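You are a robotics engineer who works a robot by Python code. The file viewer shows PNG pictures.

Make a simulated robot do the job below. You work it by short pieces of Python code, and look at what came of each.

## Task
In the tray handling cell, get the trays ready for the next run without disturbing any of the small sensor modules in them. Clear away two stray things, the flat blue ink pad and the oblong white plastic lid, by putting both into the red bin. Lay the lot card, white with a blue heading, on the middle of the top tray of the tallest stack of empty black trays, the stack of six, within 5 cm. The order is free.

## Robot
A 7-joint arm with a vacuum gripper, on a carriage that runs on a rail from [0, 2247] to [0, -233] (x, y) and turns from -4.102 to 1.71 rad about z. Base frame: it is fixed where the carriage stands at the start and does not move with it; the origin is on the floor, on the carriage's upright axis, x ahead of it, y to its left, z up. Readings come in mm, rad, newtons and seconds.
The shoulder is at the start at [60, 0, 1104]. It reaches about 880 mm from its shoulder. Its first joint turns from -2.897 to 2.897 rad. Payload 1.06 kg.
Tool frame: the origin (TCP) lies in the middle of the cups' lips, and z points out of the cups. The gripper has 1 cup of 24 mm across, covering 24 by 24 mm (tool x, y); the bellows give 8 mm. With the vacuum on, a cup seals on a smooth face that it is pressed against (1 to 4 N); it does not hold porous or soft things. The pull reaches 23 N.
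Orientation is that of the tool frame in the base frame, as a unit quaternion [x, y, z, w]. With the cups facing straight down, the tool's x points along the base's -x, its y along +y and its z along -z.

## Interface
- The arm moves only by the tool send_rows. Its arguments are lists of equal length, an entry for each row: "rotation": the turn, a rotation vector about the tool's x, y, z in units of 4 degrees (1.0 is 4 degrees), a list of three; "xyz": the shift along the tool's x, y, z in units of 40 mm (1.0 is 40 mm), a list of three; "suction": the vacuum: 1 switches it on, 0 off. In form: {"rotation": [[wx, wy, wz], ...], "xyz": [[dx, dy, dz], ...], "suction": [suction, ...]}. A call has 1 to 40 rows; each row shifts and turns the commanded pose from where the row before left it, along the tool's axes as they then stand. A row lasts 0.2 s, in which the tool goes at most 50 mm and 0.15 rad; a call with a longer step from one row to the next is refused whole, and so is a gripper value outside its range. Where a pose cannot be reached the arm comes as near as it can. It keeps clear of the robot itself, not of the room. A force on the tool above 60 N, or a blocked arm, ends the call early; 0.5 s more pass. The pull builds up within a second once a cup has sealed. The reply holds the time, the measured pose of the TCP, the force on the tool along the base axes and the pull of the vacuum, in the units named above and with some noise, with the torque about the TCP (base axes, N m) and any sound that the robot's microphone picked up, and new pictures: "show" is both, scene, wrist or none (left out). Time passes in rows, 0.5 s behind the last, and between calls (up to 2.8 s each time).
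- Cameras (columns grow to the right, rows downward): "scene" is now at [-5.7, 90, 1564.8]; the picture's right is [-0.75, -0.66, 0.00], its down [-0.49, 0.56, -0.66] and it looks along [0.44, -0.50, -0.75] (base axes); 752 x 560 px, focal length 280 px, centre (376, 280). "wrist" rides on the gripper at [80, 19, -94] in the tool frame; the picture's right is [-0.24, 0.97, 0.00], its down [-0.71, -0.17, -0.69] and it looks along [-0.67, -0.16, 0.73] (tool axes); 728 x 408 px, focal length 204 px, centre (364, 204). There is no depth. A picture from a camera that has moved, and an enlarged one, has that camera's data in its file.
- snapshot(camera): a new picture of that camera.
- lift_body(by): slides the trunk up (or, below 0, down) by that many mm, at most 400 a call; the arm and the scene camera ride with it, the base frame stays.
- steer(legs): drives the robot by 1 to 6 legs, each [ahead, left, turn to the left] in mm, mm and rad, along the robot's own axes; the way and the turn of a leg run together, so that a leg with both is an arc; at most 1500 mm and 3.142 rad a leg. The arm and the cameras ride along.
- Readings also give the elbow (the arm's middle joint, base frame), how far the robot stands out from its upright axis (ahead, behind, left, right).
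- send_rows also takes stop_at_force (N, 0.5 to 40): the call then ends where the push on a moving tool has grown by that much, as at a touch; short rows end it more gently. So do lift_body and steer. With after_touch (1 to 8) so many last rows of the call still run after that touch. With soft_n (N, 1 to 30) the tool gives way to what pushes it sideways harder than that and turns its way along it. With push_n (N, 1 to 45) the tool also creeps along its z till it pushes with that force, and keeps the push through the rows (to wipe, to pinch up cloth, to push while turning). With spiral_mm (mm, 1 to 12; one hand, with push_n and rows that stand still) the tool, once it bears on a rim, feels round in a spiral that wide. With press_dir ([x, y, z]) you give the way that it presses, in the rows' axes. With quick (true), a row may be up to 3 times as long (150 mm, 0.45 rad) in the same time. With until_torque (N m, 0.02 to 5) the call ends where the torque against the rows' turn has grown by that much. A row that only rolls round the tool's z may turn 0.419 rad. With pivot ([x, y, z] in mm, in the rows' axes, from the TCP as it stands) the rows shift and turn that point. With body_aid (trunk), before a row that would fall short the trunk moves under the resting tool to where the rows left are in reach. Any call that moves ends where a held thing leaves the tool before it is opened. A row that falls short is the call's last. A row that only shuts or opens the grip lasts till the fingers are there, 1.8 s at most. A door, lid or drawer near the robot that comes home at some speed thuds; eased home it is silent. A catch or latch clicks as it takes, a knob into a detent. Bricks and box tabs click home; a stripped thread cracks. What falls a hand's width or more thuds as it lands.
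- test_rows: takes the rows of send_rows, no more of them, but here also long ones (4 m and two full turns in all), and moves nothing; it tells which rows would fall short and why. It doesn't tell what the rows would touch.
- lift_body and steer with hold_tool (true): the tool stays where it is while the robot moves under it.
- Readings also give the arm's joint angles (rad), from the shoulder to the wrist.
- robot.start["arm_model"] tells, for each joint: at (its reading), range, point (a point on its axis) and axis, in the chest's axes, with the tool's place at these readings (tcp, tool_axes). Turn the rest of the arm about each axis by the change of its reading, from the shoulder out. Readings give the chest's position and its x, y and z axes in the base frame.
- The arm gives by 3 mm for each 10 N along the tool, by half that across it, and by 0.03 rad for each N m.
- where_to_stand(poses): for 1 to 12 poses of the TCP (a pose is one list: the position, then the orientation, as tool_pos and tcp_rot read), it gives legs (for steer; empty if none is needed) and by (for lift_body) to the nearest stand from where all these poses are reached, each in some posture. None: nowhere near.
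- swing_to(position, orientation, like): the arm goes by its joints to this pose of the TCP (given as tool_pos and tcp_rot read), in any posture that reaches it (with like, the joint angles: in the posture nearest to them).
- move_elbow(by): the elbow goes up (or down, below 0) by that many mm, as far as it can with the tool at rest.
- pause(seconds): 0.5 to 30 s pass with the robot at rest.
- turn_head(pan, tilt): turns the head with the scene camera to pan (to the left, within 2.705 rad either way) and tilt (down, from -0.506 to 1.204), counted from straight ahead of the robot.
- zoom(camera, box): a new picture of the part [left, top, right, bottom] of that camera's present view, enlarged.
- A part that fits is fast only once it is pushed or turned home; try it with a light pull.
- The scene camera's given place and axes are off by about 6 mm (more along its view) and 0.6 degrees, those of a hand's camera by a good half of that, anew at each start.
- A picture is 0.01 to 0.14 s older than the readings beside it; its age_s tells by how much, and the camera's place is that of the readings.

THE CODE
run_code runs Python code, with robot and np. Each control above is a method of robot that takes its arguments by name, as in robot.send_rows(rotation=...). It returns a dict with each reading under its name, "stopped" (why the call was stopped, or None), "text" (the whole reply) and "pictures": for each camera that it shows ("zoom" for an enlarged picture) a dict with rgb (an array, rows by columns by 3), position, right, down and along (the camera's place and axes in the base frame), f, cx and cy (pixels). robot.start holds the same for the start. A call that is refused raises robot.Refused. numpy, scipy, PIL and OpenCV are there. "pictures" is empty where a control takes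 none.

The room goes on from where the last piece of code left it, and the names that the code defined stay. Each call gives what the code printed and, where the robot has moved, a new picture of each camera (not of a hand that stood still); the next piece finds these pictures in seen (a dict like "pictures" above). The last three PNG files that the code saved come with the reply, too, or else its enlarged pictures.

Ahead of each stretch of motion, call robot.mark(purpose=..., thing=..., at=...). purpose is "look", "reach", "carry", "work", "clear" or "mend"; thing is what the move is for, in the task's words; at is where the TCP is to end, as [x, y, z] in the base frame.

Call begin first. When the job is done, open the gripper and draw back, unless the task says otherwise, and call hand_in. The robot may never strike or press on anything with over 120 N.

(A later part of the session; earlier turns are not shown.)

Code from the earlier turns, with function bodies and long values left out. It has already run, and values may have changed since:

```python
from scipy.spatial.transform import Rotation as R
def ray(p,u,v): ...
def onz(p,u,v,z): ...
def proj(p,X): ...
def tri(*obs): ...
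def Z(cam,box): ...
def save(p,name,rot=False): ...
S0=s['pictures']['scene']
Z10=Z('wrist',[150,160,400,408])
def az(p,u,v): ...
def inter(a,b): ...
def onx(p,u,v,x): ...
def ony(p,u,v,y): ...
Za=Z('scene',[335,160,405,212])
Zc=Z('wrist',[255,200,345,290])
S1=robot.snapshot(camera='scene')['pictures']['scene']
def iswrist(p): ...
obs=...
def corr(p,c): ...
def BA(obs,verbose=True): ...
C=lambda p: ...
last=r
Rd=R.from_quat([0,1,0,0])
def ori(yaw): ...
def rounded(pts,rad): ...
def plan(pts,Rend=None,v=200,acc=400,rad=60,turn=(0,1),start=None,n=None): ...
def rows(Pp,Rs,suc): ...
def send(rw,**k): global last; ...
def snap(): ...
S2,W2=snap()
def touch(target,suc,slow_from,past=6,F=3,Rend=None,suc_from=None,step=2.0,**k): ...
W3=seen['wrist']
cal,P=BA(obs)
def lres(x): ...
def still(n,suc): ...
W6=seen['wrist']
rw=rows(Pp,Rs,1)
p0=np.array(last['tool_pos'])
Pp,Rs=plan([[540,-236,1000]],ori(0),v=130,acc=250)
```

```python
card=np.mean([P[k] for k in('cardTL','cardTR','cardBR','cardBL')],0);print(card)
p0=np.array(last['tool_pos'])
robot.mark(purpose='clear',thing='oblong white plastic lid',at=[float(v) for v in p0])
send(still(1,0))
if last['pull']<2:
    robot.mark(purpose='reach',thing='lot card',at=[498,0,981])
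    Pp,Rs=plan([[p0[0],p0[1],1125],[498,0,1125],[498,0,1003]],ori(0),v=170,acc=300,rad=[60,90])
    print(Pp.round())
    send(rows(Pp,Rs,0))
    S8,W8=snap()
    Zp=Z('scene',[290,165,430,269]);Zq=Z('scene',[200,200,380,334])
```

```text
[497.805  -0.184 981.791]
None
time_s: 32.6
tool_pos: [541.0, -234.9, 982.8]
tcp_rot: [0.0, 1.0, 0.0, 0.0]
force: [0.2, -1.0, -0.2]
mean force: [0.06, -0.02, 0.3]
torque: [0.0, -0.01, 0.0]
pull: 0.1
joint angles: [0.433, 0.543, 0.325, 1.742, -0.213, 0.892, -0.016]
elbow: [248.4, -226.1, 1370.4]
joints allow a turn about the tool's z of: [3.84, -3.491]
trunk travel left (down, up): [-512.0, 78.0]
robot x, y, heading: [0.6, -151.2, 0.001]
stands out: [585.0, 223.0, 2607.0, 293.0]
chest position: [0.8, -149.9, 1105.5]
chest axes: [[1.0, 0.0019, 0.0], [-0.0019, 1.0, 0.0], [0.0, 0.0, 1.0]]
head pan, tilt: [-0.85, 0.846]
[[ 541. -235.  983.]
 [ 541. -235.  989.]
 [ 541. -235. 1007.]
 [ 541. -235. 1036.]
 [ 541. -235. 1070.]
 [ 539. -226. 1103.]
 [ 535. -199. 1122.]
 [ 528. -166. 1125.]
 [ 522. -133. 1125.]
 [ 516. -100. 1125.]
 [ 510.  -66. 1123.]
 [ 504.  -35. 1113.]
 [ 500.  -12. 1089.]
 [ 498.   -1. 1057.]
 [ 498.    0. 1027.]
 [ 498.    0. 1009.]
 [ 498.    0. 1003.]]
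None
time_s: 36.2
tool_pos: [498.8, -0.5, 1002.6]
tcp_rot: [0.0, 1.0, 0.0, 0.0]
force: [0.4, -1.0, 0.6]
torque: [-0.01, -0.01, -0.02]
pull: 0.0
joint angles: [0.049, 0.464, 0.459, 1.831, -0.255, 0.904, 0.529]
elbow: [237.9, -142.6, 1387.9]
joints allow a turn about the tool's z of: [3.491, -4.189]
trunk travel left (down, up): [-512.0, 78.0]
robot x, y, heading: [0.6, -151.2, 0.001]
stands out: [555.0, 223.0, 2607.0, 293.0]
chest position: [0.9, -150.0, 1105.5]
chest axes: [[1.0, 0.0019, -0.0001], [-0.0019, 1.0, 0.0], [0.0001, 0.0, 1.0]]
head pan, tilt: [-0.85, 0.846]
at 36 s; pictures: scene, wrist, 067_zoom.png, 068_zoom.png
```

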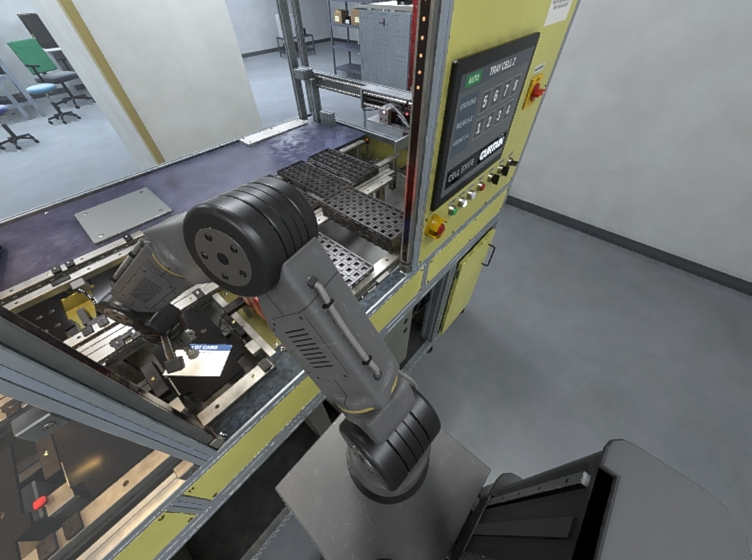

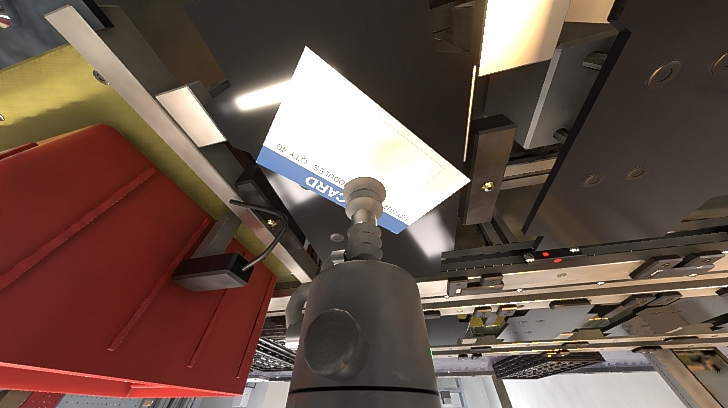

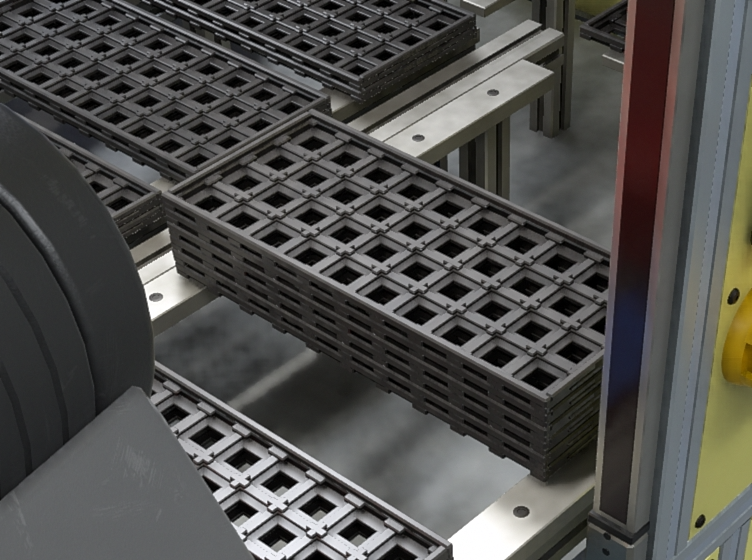

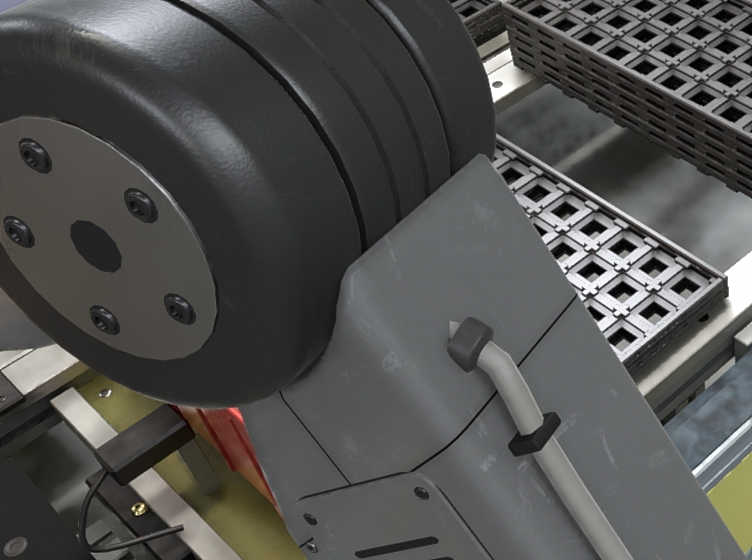

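```python
obs['cardTL']+=[(W8,397,234.5)];obs['cardTR']+=[(W8,255.5,162)];obs['cardBR']+=[(W8,306,45)];obs['cardBL']+=[(W8,471,180)]
obs['stackFL']+=[(Zp,163,194)]
obs['stackFR']=[(Za,425,103),(Zp,312,110)]
obs['stackNL']=[(Zc,302,108),(Zp,546,397)]
obs['stackNLb']=[(Zc,330,33),(Zp,545,484),(W2,87,62)]
obs['railscrew']=[(Zc,364,17),(Zp,521,512),(W2,116,43),(W3,32,61)]
cal,P=BA(obs,False)
for k in P:
    if k[:4] in('card','stac','rail'): print(k,P[k].round(1))
card=np.mean([P[k] for k in('cardTL','cardTR','cardBR','cardBL')],0);print(card)
d=P['cardTL']-P['cardTR']+P['cardBL']-P['cardBR'];cyaw=np.degrees(np.arctan2(d[1],d[0]));print(cyaw)
print('stack mid',(P['stackFR']+P['stackNL'])/2)
print('post far edge',inter(az(C(Zp),610,270),az(C(Z10),322,210)),inter(az(C(Zp),630,270),az(C(Z10),312,207)))
if np.linalg.norm(card-[498,0,981])<7:
    touch(card,1,6,past=10,F=2.5,Rend=ori(0),suc_from=0)
```

```text
cardTL [570.4  12.9 978.5]
cardTR [471.9 -68.9 978.8]
cardBR [422.6 -10.1 978.6]
cardBL [521.5  72.4 977.5]
stackFL [ 690.1 -553.2 1046.6]
stackFR [ 691.5 -688.  1045.7]
stackNL [ 372.8 -547.5 1052.2]
stackNLb [ 375.3 -550.   989.6]
railscrew [ 371.9 -527.9  984.3]
[496.604   1.583 978.365]
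39.76687640509165
stack mid [ 532.179 -617.747 1048.954]
post far edge [ 326.888 -533.49 ] [ 321.473 -541.869]
stopped in row 11: the force on the tool changed by as much as was asked; the commanded pose now lies on the row's line, as far along as the tool got
time_s: 39.0
tool_pos: [496.1, 1.2, 973.6]
tcp_rot: [0.0, 1.0, 0.0, 0.0]
force: [0.7, 0.7, 0.0]
torque: [-0.01, 0.01, 0.02]
pull: 15.1
joint angles: [0.024, 0.51, 0.436, 1.857, -0.283, 0.836, 0.557]
elbow: [251.9, -138.3, 1378.8]
joints allow a turn about the tool's z of: [3.491, -4.189]
trunk travel left (down, up): [-512.0, 78.0]
robot x, y, heading: [0.6, -151.2, 0.001]
stands out: [554.0, 223.0, 2607.0, 293.0]
chest position: [0.8, -150.0, 1105.5]
chest axes: [[1.0, 0.0019, 0.0], [-0.0019, 1.0, 0.0], [0.0, 0.0, 1.0]]
head pan, tilt: [-0.85, 0.846]
stopped in row 11: the force on the tool changed by as much as was asked; the commanded pose now lies on the row's line, as far along as the tool got
at 39 s; pictures: scene, wrist
```

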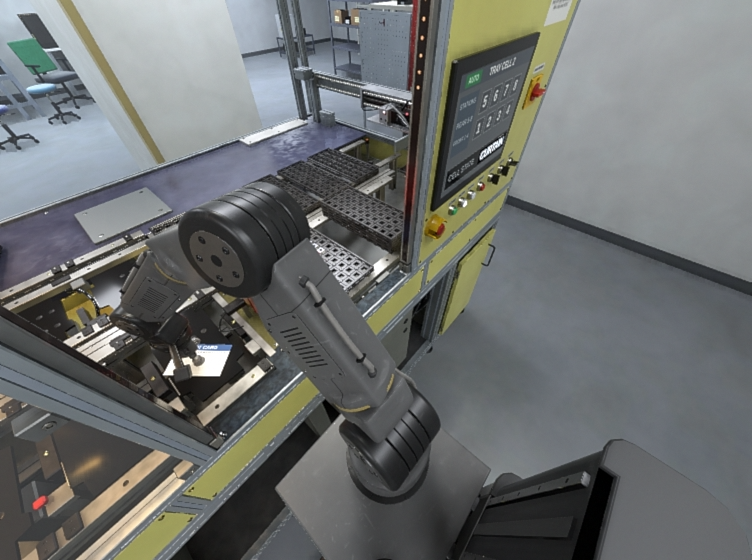

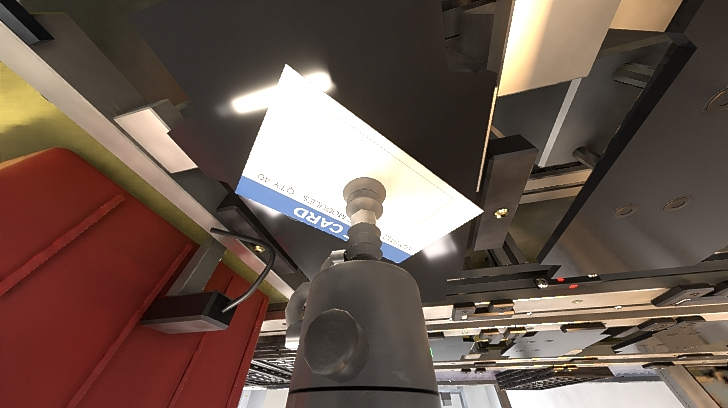

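```python
W9=seen['wrist']
am=robot.start['arm_model']
def fk(q,chest):
    Rr=np.eye(3);t=np.zeros(3);pts=[];axs=[]
    for i in range(7):
        a=np.array(am['axis'][i]);a/=np.linalg.norm(a);p=np.array(am['point'][i])
        pts.append(Rr@p+t+chest);axs.append(Rr@a)
        Ri=R.from_rotvec(a*(q[i]-am['at'][i])).as_matrix()
        t=t+Rr@(p-Ri@p);Rr=Rr@Ri
    return Rr@np.array(am['tcp'])+t+chest,Rr@np.array(am['tool_axes']).T,np.array(pts),np.array(axs)
def ik(q,p,Rt,chest,it=30):
    q=np.array(q,float)
    for _ in range(it):
        x,Rm,pts,axs=fk(q,chest)
        e=np.r_[(p-x)/1000,R.from_matrix(Rt.as_matrix()@Rm.T).as_rotvec()]
        if np.abs(e).max()<1e-5:break
        J=np.vstack([np.cross(axs,(x-pts)/1000).T,axs.T])
        dq=J.T@np.linalg.solve(J@J.T+1e-5*np.eye(6),e);q+=dq*min(1,.05/np.abs(dq).max())
    return q
ch=np.array([0.5,-150,1105])
print(fk(last['joint angles'],ch)[0],fk(last['joint angles'],ch)[2][3])
# how well does plain least motion predict the first move?
Pp,Rs=plan([[472,-398,1150],[472,-398,1045]],ori(0),rad=100,start=(np.array([128,-438,1290.]),ori(0)))
q=np.array(am['at'])
for p,rr in zip(Pp,Rs): q=ik(q,p,rr,ch)
print(q,'real [0.738, 0.419, 0.244, 1.712, -0.115, 1.025, -0.456]')
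Pp,Rs=plan([[565,-238,1130],[614,-403,1130],[614,-403,1045]],ori(90),rad=70,start=(np.array([565,-238,959.]),ori(0)))
q=np.array([0.391, 0.642, 0.288, 1.648, -0.223, 0.887, -0.012])
for p,rr in zip(Pp,Rs): q=ik(q,p,rr,ch)
print(q,'real [0.689, 0.857, 0.503, 1.052, -0.386, 1.314, -1.813]')
posts=np.array([[331,-533],[298,-533],[270,-560]])
def clear(pts):
    out=[]
    for a,b in((pts[1],pts[3]),(pts[3],pts[4]),(pts[4],pts[5])):
        a=a[:2];b=b[:2]
        out.append(min(np.linalg.norm(a+np.clip((c-a)@(b-a)/((b-a)@(b-a)),0,1)*(b-a)-c) for c in posts))
    return np.round(out)
for cy,cz in((-150,1105),(-150,1180),(-170,1180),(-135,1180)):
  for tgt in([532,-618],[528,-608]):
    chh=np.array([0.5,cy,cz])
    Pp,Rs=plan([[496,1,1125],[*tgt,1125],[*tgt,1046]],ori(-40),rad=60,start=(np.array([496,1,974.+cz-1105]),ori(0)))
    q=np.array(last['joint angles'])
    for p,rr in zip(Pp,Rs): q=ik(q,p,rr,chh)
    x,_,pts,_=fk(q,chh);print(cy,cz,tgt,q,x.round(),pts[3].round(),clear(pts))
print(robot.where_to_stand(poses=[[532,-618,1046]+ori(-40).as_quat().tolist(),[532,-618,1075]+ori(-40).as_quat().tolist()])['text'])
```

```text
[496.758   0.214 972.948] [ 251.832 -139.023 1377.798]
[ 0.753  0.419  0.263  1.717 -0.125  1.022 -0.447] real [0.738, 0.419, 0.244, 1.712, -0.115, 1.025, -0.456]
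[ 0.711  0.868  0.557  1.055 -0.429  1.324 -1.788] real [0.689, 0.857, 0.503, 1.052, -0.386, 1.314, -1.813]
-150 1105 [532, -618] [ 0.781  1.368  0.081 -0.007 -0.081  1.78  -0.084] [ 532. -618. 1046.] [ 298. -382. 1136.] [151.  86.  81.]
-150 1105 [528, -608] [ 0.8    1.044  0.079  0.622 -0.068  1.477 -0.056] [ 528. -608. 1046.] [ 275. -367. 1240.] [168.  90.  80.]
-150 1180 [532, -618] [ 0.815  1.146  0.103  0.646 -0.096  1.353 -0.054] [ 532. -618. 1046.] [ 281. -378. 1283.] [156.  79.  75.]
-150 1180 [528, -608] [ 0.814  1.084  0.101  0.765 -0.093  1.297 -0.043] [ 528. -608. 1046.] [ 276. -373. 1303.] [162.  84.  78.]
-170 1180 [532, -618] [ 0.8    1.061  0.101  0.807 -0.092  1.277 -0.026] [ 532. -618. 1046.] [ 277. -388. 1309.] [147.  72.  70.]
-170 1180 [528, -608] [ 0.797  1.013  0.099  0.898 -0.089  1.234 -0.017] [ 528. -608. 1046.] [ 273. -382. 1324.] [153.  77.  72.]
-135 1180 [532, -618] [ 0.822  1.243  0.107  0.459 -0.102  1.442 -0.077] [ 532. -618. 1046.] [ 285. -371. 1252.] [163.  86.  80.]
-135 1180 [528, -608] [ 0.824  1.151  0.104  0.636 -0.097  1.358 -0.063] [ 528. -608. 1046.] [ 279. -366. 1281.] [169.  90.  82.]
legs: [[-0.2, -80.3, 0.0]]
by: 0.0
at 39 s; pictures: scene, wrist
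```

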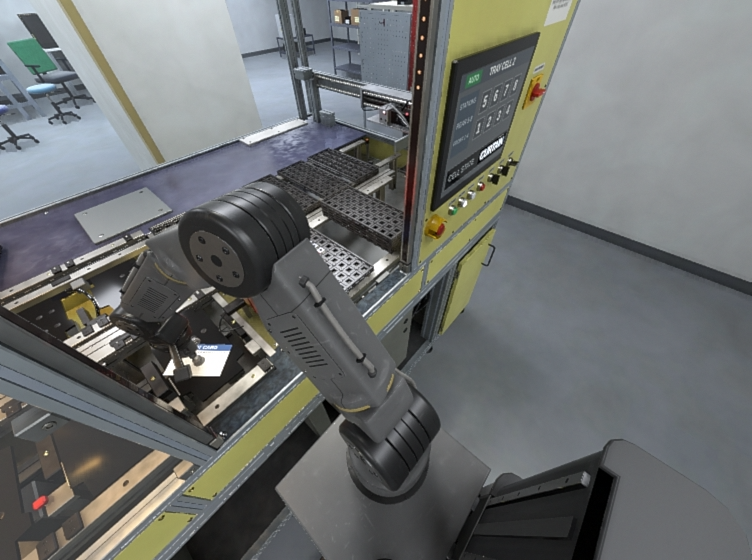

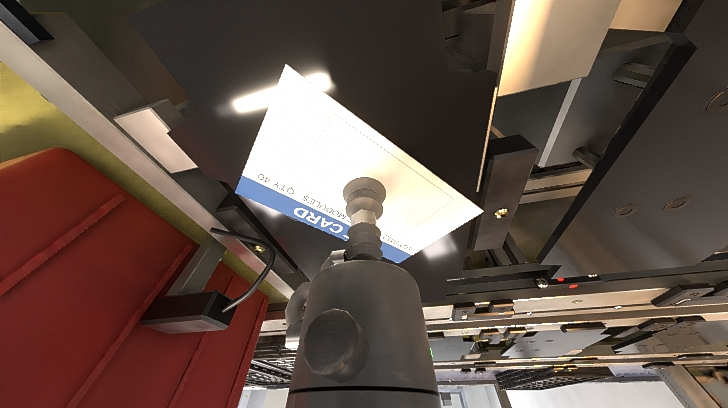

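```python
robot.mark(purpose='carry',thing='lot card',at=[531,-616,1044])
last=robot.lift_body(by=74);print(last['text'])
p0=np.array(last['tool_pos']);chh=np.array(last['chest position'])
Pp,Rs=plan([[p0[0],p0[1],1125],[520,-400,1125],[531,-616,1100],[531,-616,1066]],ori(-40),v=170,acc=250,rad=[70,80,34],turn=(0.12,0.85))
rw=rows(Pp,Rs,1)
q=np.array(last['joint angles'])
for p,rr in zip(Pp,Rs):
    q=ik(q,p,rr,chh);x,_,pts,_=fk(q,chh);print(p.round(),q.round(2),pts[3].round(),clear(pts))
print(robot.test_rows(**rw)['text'])
```

```text
time_s: 40.5
tool_pos: [494.6, 1.3, 1046.6]
tcp_rot: [0.0, 1.0, 0.0, 0.0]
force: [0.1, 0.1, 0.1]
torque: [0.01, -0.02, 0.01]
pull: 14.8
joint angles: [0.023, 0.51, 0.436, 1.857, -0.281, 0.834, 0.557]
elbow: [253.6, -139.2, 1453.3]
trunk travel left (down, up): [-586.0, 4.0]
robot x, y, heading: [0.6, -151.2, 0.001]
stands out: [553.0, 223.0, 2607.0, 293.0]
chest position: [-0.5, -148.6, 1178.4]
chest axes: [[1.0, 0.0019, 0.0001], [-0.0019, 1.0, 0.0], [-0.0001, 0.0, 1.0]]
head pan, tilt: [-0.85, 0.846]
[ 495.    1. 1047.] [ 0.03  0.51  0.44  1.86 -0.28  0.83  0.55] [ 250. -138. 1452.] [398. 398. 443.]
[ 495.    1. 1052.] [ 0.03  0.5   0.44  1.86 -0.28  0.85  0.55] [ 247. -138. 1454.] [398. 398. 442.]
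[ 495.    1. 1066.] [ 0.04  0.47  0.45  1.85 -0.26  0.88  0.54] [ 240. -140. 1459.] [398. 398. 441.]
[ 495.   -5. 1090.] [ 0.06  0.43  0.46  1.84 -0.23  0.93  0.51] [ 228. -143. 1466.] [397. 397. 436.]
[ 496.  -26. 1115.] [ 0.11  0.37  0.47  1.83 -0.2   0.99  0.46] [ 212. -149. 1475.] [393. 393. 425.]
[ 498.  -58. 1125.] [ 0.18  0.34  0.45  1.84 -0.17  1.    0.4 ] [ 202. -158. 1479.] [387. 387. 408.]
[ 500.  -91. 1125.] [ 0.24  0.33  0.43  1.85 -0.16  1.    0.35] [ 198. -166. 1481.] [380. 380. 391.]
[ 503. -125. 1125.] [ 0.29  0.32  0.4   1.85 -0.15  0.99  0.31] [ 195. -174. 1482.] [373. 369. 374.]
[ 505. -159. 1125.] [ 0.34  0.32  0.38  1.85 -0.14  0.99  0.27] [ 194. -182. 1482.] [366. 355. 356.]
[ 507. -192. 1125.] [ 0.39  0.33  0.35  1.83 -0.13  1.    0.23] [ 195. -191. 1480.] [357. 339. 339.]
[ 509. -226. 1125.] [ 0.44  0.35  0.32  1.81 -0.13  1.01  0.2 ] [ 197. -200. 1478.] [348. 321. 318.]
[ 511. -260. 1125.] [ 0.48  0.37  0.29  1.77 -0.12  1.02  0.17] [ 200. -210. 1474.] [337. 302. 296.]
[ 513. -293. 1125.] [ 0.52  0.4   0.26  1.73 -0.12  1.03  0.15] [ 204. -221. 1470.] [326. 284. 273.]
[ 515. -327. 1125.] [ 0.56  0.43  0.24  1.67 -0.12  1.05  0.13] [ 210. -233. 1464.] [313. 264. 250.]
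[ 517. -361. 1124.] [ 0.6   0.48  0.22  1.61 -0.11  1.07  0.11] [ 216. -246. 1456.] [299. 244. 226.]
[ 519. -394. 1123.] [ 0.63  0.52  0.19  1.53 -0.11  1.1   0.1 ] [ 223. -259. 1447.] [284. 223. 203.]
[ 521. -428. 1121.] [ 0.66  0.58  0.17  1.45 -0.1   1.12  0.08] [ 230. -274. 1436.] [268. 202. 180.]
[ 523. -462. 1118.] [ 0.7   0.64  0.15  1.35 -0.1   1.16  0.07] [ 238. -290. 1422.] [250. 181. 159.]
[ 525. -495. 1114.] [ 0.72  0.71  0.14  1.24 -0.1   1.19  0.05] [ 246. -307. 1405.] [232. 159. 138.]
[ 527. -529. 1110.] [ 0.75  0.79  0.13  1.11 -0.09  1.24  0.03] [ 254. -324. 1385.] [214. 138. 119.]
[ 528. -562. 1106.] [ 0.78  0.89  0.12  0.95 -0.09  1.31  0.01] [ 262. -342. 1359.] [194. 116. 101.]
[ 530. -594. 1101.] [ 0.8   1.01  0.11  0.75 -0.09  1.39 -0.03] [ 271. -361. 1325.] [174.  96.  86.]
[ 531. -612. 1085.] [ 0.81  1.1   0.11  0.62 -0.1   1.43 -0.05] [ 277. -372. 1296.] [162.  85.  78.]
[ 531. -616. 1071.] [ 0.81  1.12  0.11  0.61 -0.1   1.41 -0.05] [ 279. -375. 1288.] [159.  82.  76.]
[ 531. -616. 1066.] [ 0.81  1.13  0.11  0.62 -0.1   1.4  -0.05] [ 279. -375. 1287.] [159.  82.  76.]
every row is in reach
at 40 s; pictures: scene, wrist
```

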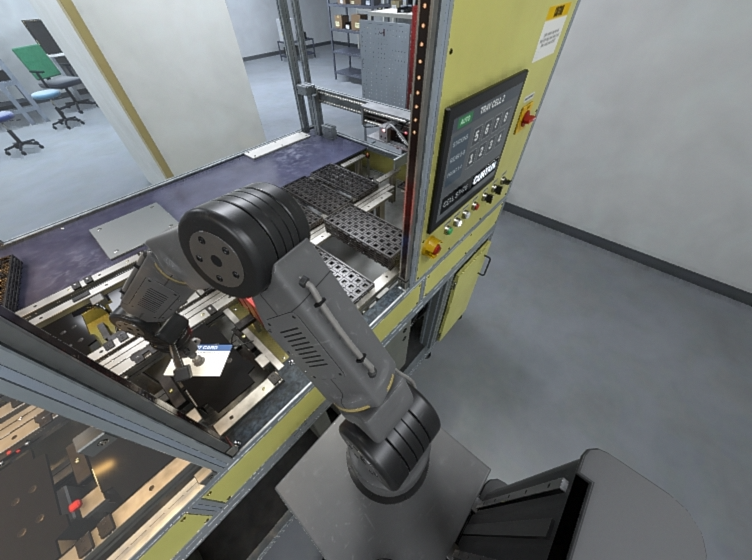

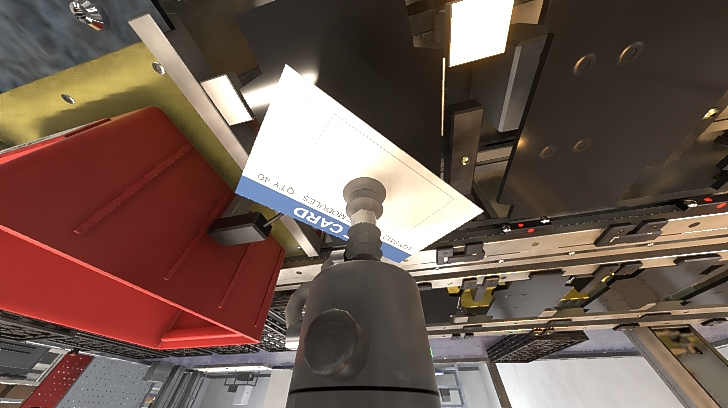

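```python
S10=seen['scene']
g,e=tri((C(S0),406,102),(C(S1),379,110),(C(S10),384,130));print('gantry',g,e)
if np.linalg.norm(g[:2]-[531,-616])>300:
    send(rw)
    S11,W11=snap()
    Zr=Z('scene',[310,150,450,254])
```

```text
gantry [ 755.678 -954.363 1213.5  ] [6.3, 11.2, 9.6]
None
time_s: 45.5
tool_pos: [532.1, -616.2, 1067.9]
tcp_rot: [0.345, 0.939, -0.001, 0.001]
force: [-1.1, -0.4, 1.0]
torque: [-0.02, 0.03, -0.02]
pull: 15.5
joint angles: [0.806, 1.122, 0.075, 0.625, -0.07, 1.393, -0.058]
elbow: [279.9, -376.0, 1290.0]
joints allow a turn about the tool's z of: [3.142, -3.142]
trunk travel left (down, up): [-586.0, 4.0]
robot x, y, heading: [0.6, -151.2, 0.001]
stands out: [585.0, 223.0, 2607.0, 521.0]
chest position: [-0.2, -148.6, 1178.9]
chest axes: [[1.0, 0.0019, -0.0001], [-0.0019, 1.0, 0.0], [0.0001, 0.0, 1.0]]
head pan, tilt: [-0.85, 0.846]
at 46 s; pictures: scene, wrist, 080_zoom.png
```

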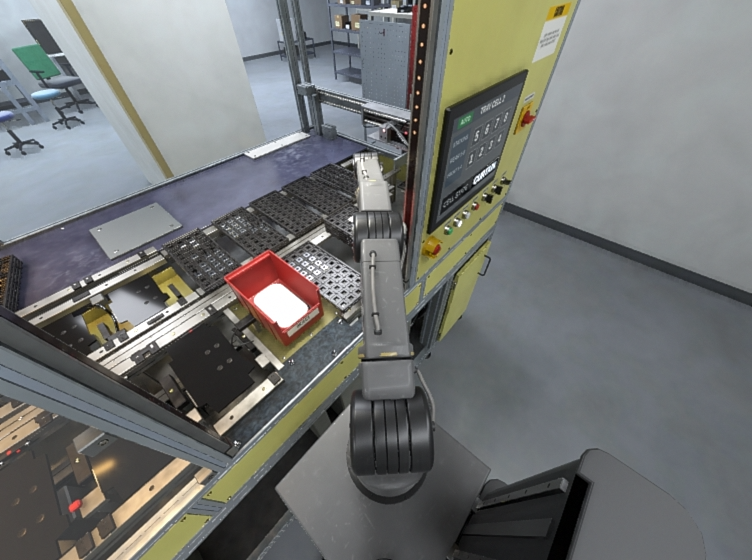

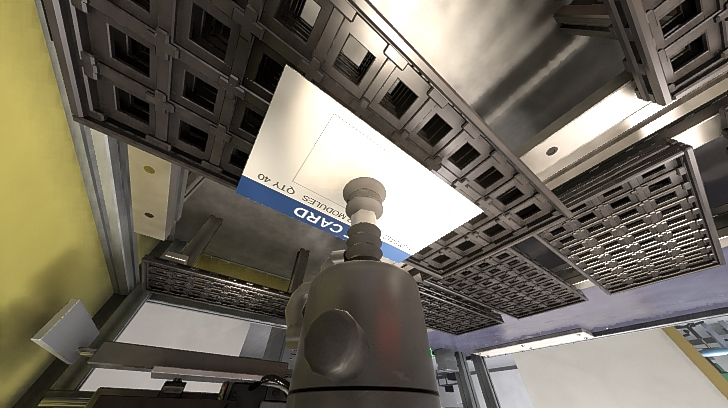

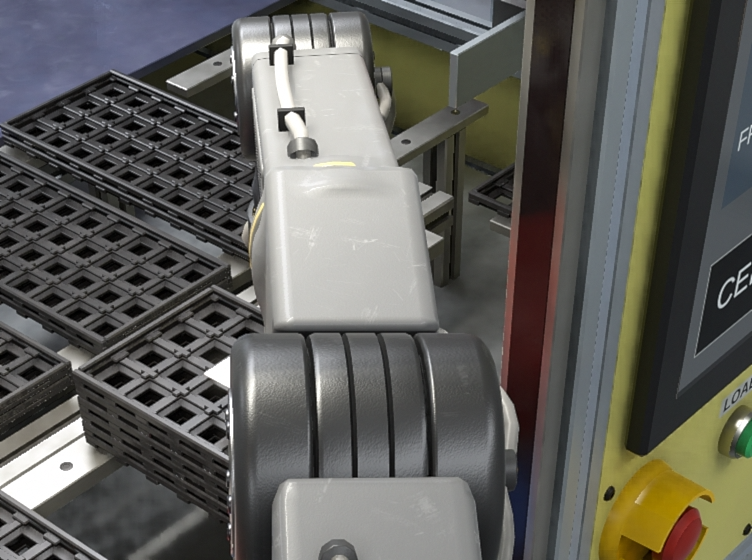

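```python
a=onz(C(W11),74,119,1047);b=onz(C(W11),573,215,1047)
print('near right',a,'far left',b,'mid',(a+b)/2,'left edge',onz(C(W11),366,0,1047))
cc=np.array([onz(C(W11),*q,1069) for q in [(286,64),(236,192),(398,263),(484,211)]]);print(cc,cc.mean(0))
mid=(a+b)/2
if np.linalg.norm(mid[:2]-[532,-617])<10:
    touch([532,-617,1044],1,8,past=12,F=2.5)
```

```text
near right [ 377.788 -681.922 1047.   ] far left [ 689.488 -548.797 1047.   ] mid [ 533.638 -615.359 1047.   ] left edge [ 481.568 -548.444 1047.   ]
[[ 467.609 -580.58  1069.   ]
 [ 467.376 -659.02  1069.   ]
 [ 598.601 -660.925 1069.   ]
 [ 599.885 -581.404 1069.   ]] [ 533.368 -620.482 1069.   ]
stopped in row 14: the force on the tool changed by as much as was asked; the commanded pose now lies on the row's line, as far along as the tool got
time_s: 48.8
tool_pos: [531.5, -617.3, 1037.1]
tcp_rot: [0.345, 0.939, -0.001, 0.001]
force: [-0.1, 0.6, 0.1]
torque: [0.04, 0.02, 0.02]
pull: 14.8
joint angles: [0.808, 1.145, 0.073, 0.67, -0.068, 1.325, -0.056]
elbow: [283.6, -376.3, 1283.6]
joints allow a turn about the tool's z of: [3.142, -3.142]
trunk travel left (down, up): [-586.0, 4.0]
robot x, y, heading: [0.6, -151.2, 0.001]
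stands out: [584.0, 223.0, 2607.0, 522.0]
chest position: [-0.4, -148.5, 1178.9]
chest axes: [[1.0, 0.0019, 0.0], [-0.0019, 1.0, 0.0], [0.0, 0.0, 1.0]]
head pan, tilt: [-0.85, 0.846]
stopped in row 14: the force on the tool changed by as much as was asked; the commanded pose now lies on the row's line, as far along as the tool got
at 49 s; pictures: scene, wrist
```

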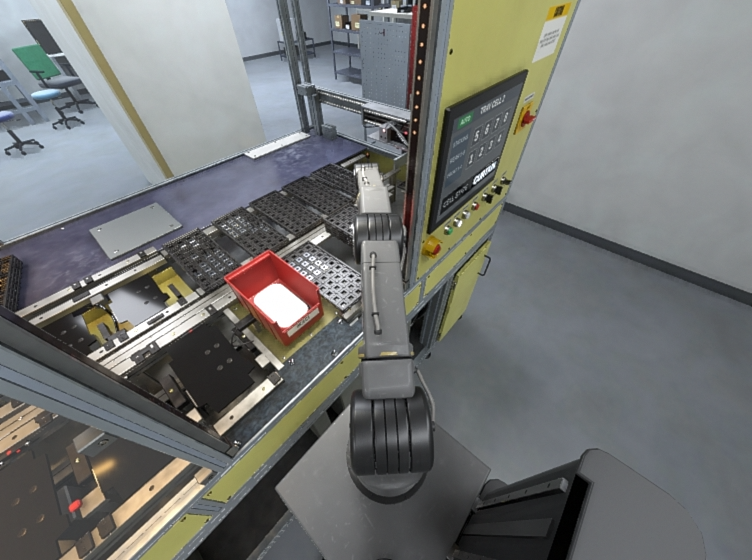

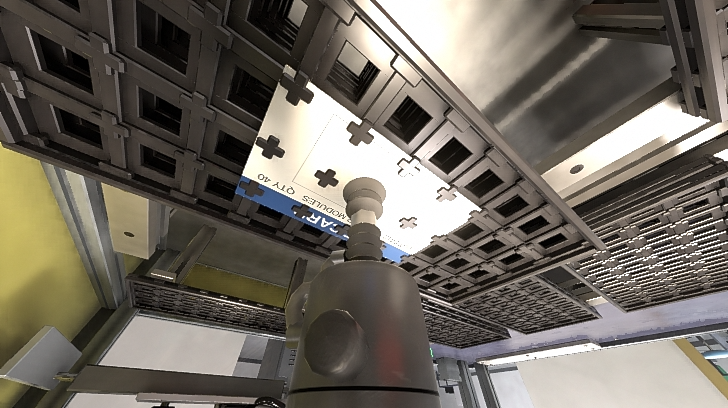

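```python
Zs=Z('scene',[155,170,375,334]);save(Zs,'trays_after.png')
p0=np.array(last['tool_pos'])
robot.mark(purpose='clear',thing='lot card',at=[205,-360,1260])
send(still(1,0))
if last['pull']<2:
    Pp,Rs=plan([[p0[0],p0[1],1090],[440,-440,1160],[205,-360,1260]],ori(0),v=170,acc=200,rad=[30,90],turn=(0.25,1))
    rw=rows(Pp,Rs,0)
    q=np.array(last['joint angles'])
    for p,rr in zip(Pp,Rs):
        q=ik(q,p,rr,chh);x,_,pts,_=fk(q,chh);cam=p+rr.apply([95,22,-94])
        print(p.round(),q.round(2),pts[3].round(),clear(pts),np.linalg.norm(posts-cam[:2],axis=1).min().round())
    t=robot.test_rows(**rw)['text'];print(t)
    if 'every row is in reach' in t:
        send(rw)
        S12,W12=snap()
        u=proj(C(W12),[532,-617,1040]);print(u)
        Zt=Z('wrist',[int(u[0]-60),int(u[1]-45),int(u[0]+60),int(u[1]+35)]);save(Zt,'card_after.png')
```

```text
None
time_s: 49.5
tool_pos: [531.5, -617.3, 1037.2]
tcp_rot: [0.345, 0.939, -0.001, 0.001]
force: [-0.3, -0.2, 0.0]
mean force: [0.05, 0.19, -0.16]
torque: [0.02, -0.01, -0.01]
pull: 0.1
joint angles: [0.808, 1.145, 0.073, 0.67, -0.068, 1.326, -0.056]
elbow: [283.6, -376.3, 1283.6]
joints allow a turn about the tool's z of: [3.142, -3.142]
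trunk travel left (down, up): [-586.0, 4.0]
robot x, y, heading: [0.6, -151.3, 0.001]
stands out: [584.0, 223.0, 2607.0, 522.0]
chest position: [-0.4, -148.5, 1178.9]
chest axes: [[1.0, 0.0019, 0.0], [-0.0019, 1.0, 0.0], [0.0, 0.0, 1.0]]
head pan, tilt: [-0.85, 0.846]
[ 532. -617. 1037.] [ 0.81  1.15  0.07  0.65 -0.07  1.34 -0.06] [ 282. -376. 1279.] [158.  82.  77.] 142.0
[ 532. -617. 1041.] [ 0.81  1.15  0.07  0.65 -0.07  1.34 -0.06] [ 281. -376. 1280.] [158.  82.  77.] 142.0
[ 532. -617. 1052.] [ 0.8   1.14  0.07  0.63 -0.07  1.37 -0.06] [ 281. -375. 1283.] [159.  83.  77.] 142.0
[ 531. -616. 1071.] [ 0.8   1.12  0.07  0.61 -0.07  1.41 -0.06] [ 280. -373. 1289.] [161.  84.  78.] 142.0
[ 525. -604. 1093.] [ 0.8   1.02  0.08  0.74 -0.07  1.38 -0.05] [ 271. -364. 1320.] [171.  91.  80.] 136.0
[ 511. -577. 1106.] [ 0.8   0.87  0.08  0.97 -0.06  1.29 -0.03] [ 255. -345. 1363.] [192. 108.  87.] 126.0
[ 497. -550. 1117.] [ 0.79  0.75  0.09  1.16 -0.06  1.23 -0.03] [ 239. -326. 1396.] [215. 129.  95.] 121.0
[ 482. -522. 1128.] [ 0.79  0.64  0.1   1.32 -0.07  1.18 -0.04] [ 223. -307. 1422.] [238. 151. 104.] 123.0
[ 467. -495. 1139.] [ 0.78  0.54  0.11  1.45 -0.07  1.15 -0.06] [ 205. -288. 1444.] [262. 171. 114.] 130.0
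[ 448. -470. 1151.] [ 0.79  0.44  0.13  1.57 -0.06  1.13 -0.1 ] [ 186. -269. 1463.] [287. 193. 121.] 140.0
[ 426. -449. 1163.] [ 0.8   0.34  0.14  1.68 -0.05  1.12 -0.15] [ 164. -249. 1479.] [314. 216. 125.] 150.0
[ 401. -431. 1176.] [ 0.82  0.24  0.15  1.78 -0.04  1.12 -0.22] [ 141. -229. 1491.] [342. 241. 124.] 162.0
[ 374. -418. 1188.] [ 0.85  0.14  0.16  1.87 -0.02  1.13 -0.31] [ 119. -208. 1501.] [371. 266. 123.] 171.0
[ 345. -408. 1200.] [ 0.88  0.05  0.15  1.95 -0.01  1.15 -0.41] [  97. -186. 1508.] [401. 292. 126.] 180.0
[ 316. -398. 1213.] [ 0.9  -0.04  0.13  2.01  0.01  1.17 -0.51] [  77. -163. 1511.] [431. 320. 136.] 194.0
[ 287. -388. 1225.] [ 0.92 -0.14  0.1   2.07  0.01  1.21 -0.62] [  57. -139. 1512.] [452. 347. 146.] 211.0
[ 258. -378. 1237.] [ 0.93 -0.23  0.06  2.12  0.02  1.25 -0.72] [  38. -116. 1510.] [452. 375. 160.] 232.0
[ 235. -370. 1247.] [ 0.94 -0.3   0.03  2.15  0.01  1.29 -0.81] [  24.  -98. 1506.] [452. 398. 175.] 249.0
[ 218. -365. 1254.] [ 0.94 -0.35  0.    2.17  0.    1.32 -0.87] [  14.  -85. 1503.] [452. 414. 186.] 262.0
[ 208. -361. 1259.] [ 0.94 -0.38 -0.01  2.18 -0.01  1.34 -0.92] [   7.  -78. 1500.] [452. 423. 194.] 269.0
[ 205. -360. 1260.] [ 0.94 -0.39 -0.02  2.18 -0.01  1.35 -0.96] [   5.  -76. 1499.] [452. 426. 196.] 271.0
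every row is in reach
None
time_s: 53.9
tool_pos: [204.9, -361.5, 1260.0]
tcp_rot: [-0.002, 1.0, -0.001, 0.0]
force: [0.4, -0.5, 0.4]
torque: [-0.02, 0.01, 0.01]
pull: 0.1
joint angles: [0.93, -0.387, -0.035, 2.185, -0.012, 1.344, -0.963]
elbow: [3.1, -82.3, 1501.4]
joints allow a turn about the tool's z of: [5.061, -2.618]
trunk travel left (down, up): [-586.0, 4.0]
robot x, y, heading: [0.6, -151.2, 0.001]
stands out: [256.0, 223.0, 2607.0, 293.0]
chest position: [-0.4, -148.7, 1178.8]
chest axes: [[1.0, 0.0019, 0.0], [-0.0019, 1.0, 0.0001], [0.0, -0.0001, 1.0]]
head pan, tilt: [-0.85, 0.846]
[300.422 248.519]
at 54 s; pictures: scene, wrist, trays_after.png, card_after.png
```

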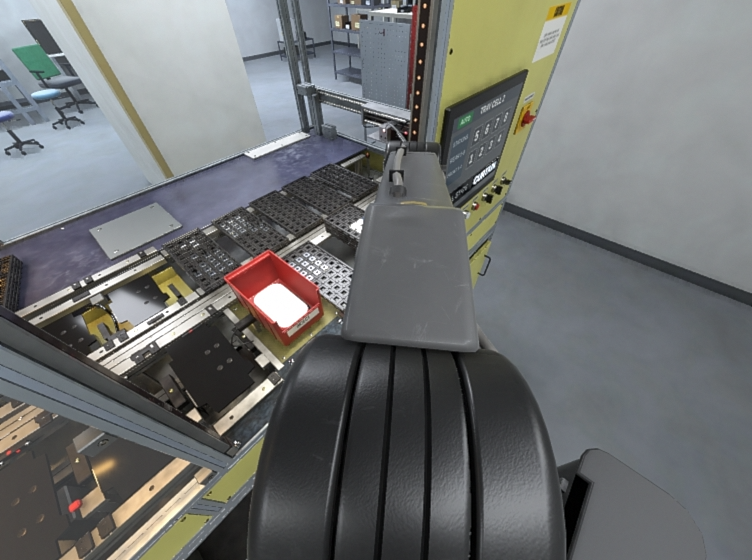

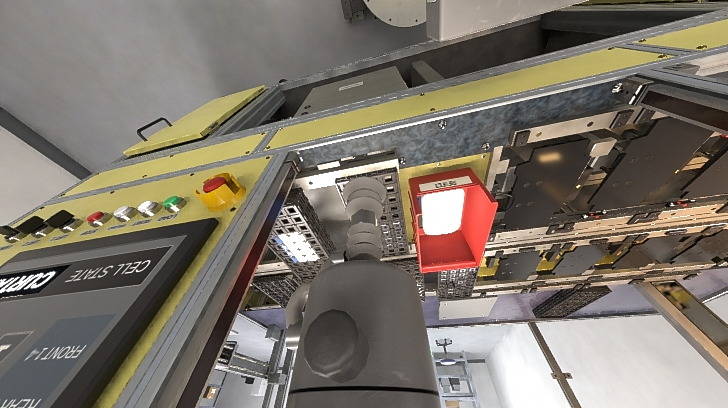

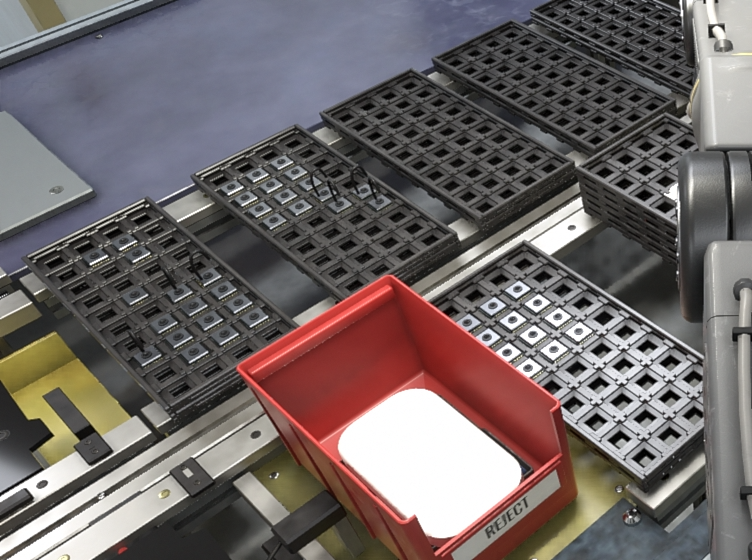

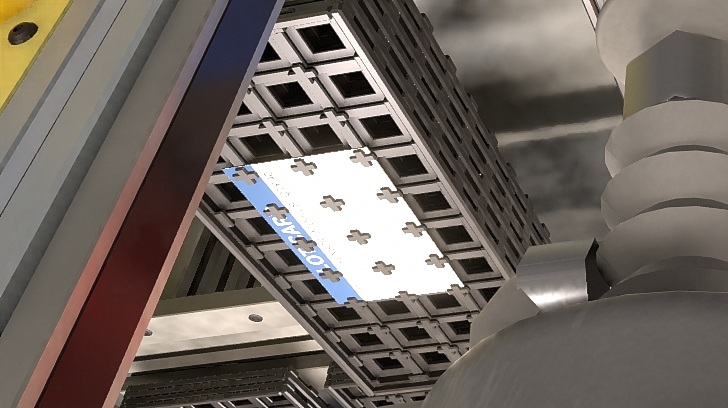

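```python
cc=np.array([onz(C(Zt),*q,1041) for q in [(222,169),(367,147),(465,287),(338,304)]]);print(cc.mean(0))
a=onz(C(Zt),337,12,1047);b=onz(C(Zt),375,394,1047);print(a,b,(a+b)/2,'offset',np.linalg.norm((cc.mean(0)-(a+b)/2)[:2]))
for k in('binFL','binFR','binNR','m1','m2','m3','stackFL'): print(k,proj(C(Zs),P[k]).round())
Zu=Z('scene',[220,230,360,345])
```

```text
[ 529.058 -623.679 1041.   ]
[ 376.265 -554.122 1047.   ] [ 686.762 -682.748 1047.   ] [ 531.513 -618.435 1047.   ] offset 5.791132656862795
binFL [238. 367.]
binFR [391. 274.]
binNR [559. 403.]
m1 [579. 331.]
m2 [554. 349.]
m3 [529. 367.]
stackFL [576. 167.]
at 54 s; pictures: 092_zoom.png
```

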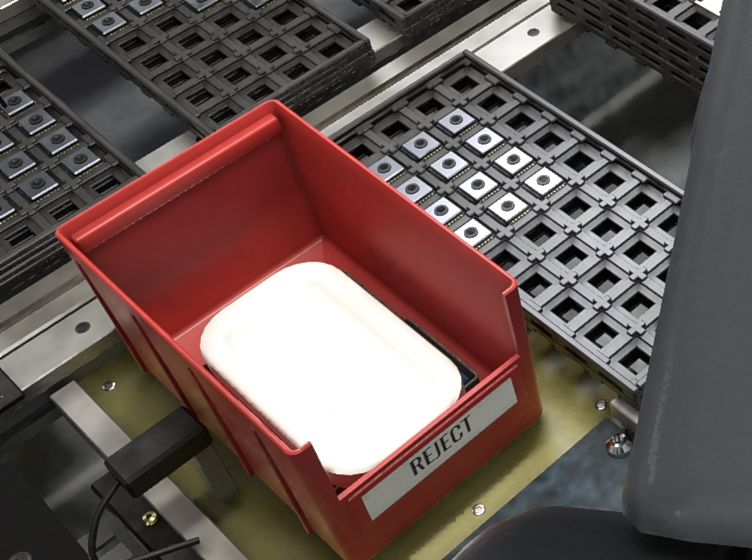

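Request:
hand_in()

```text
Handed in.
```

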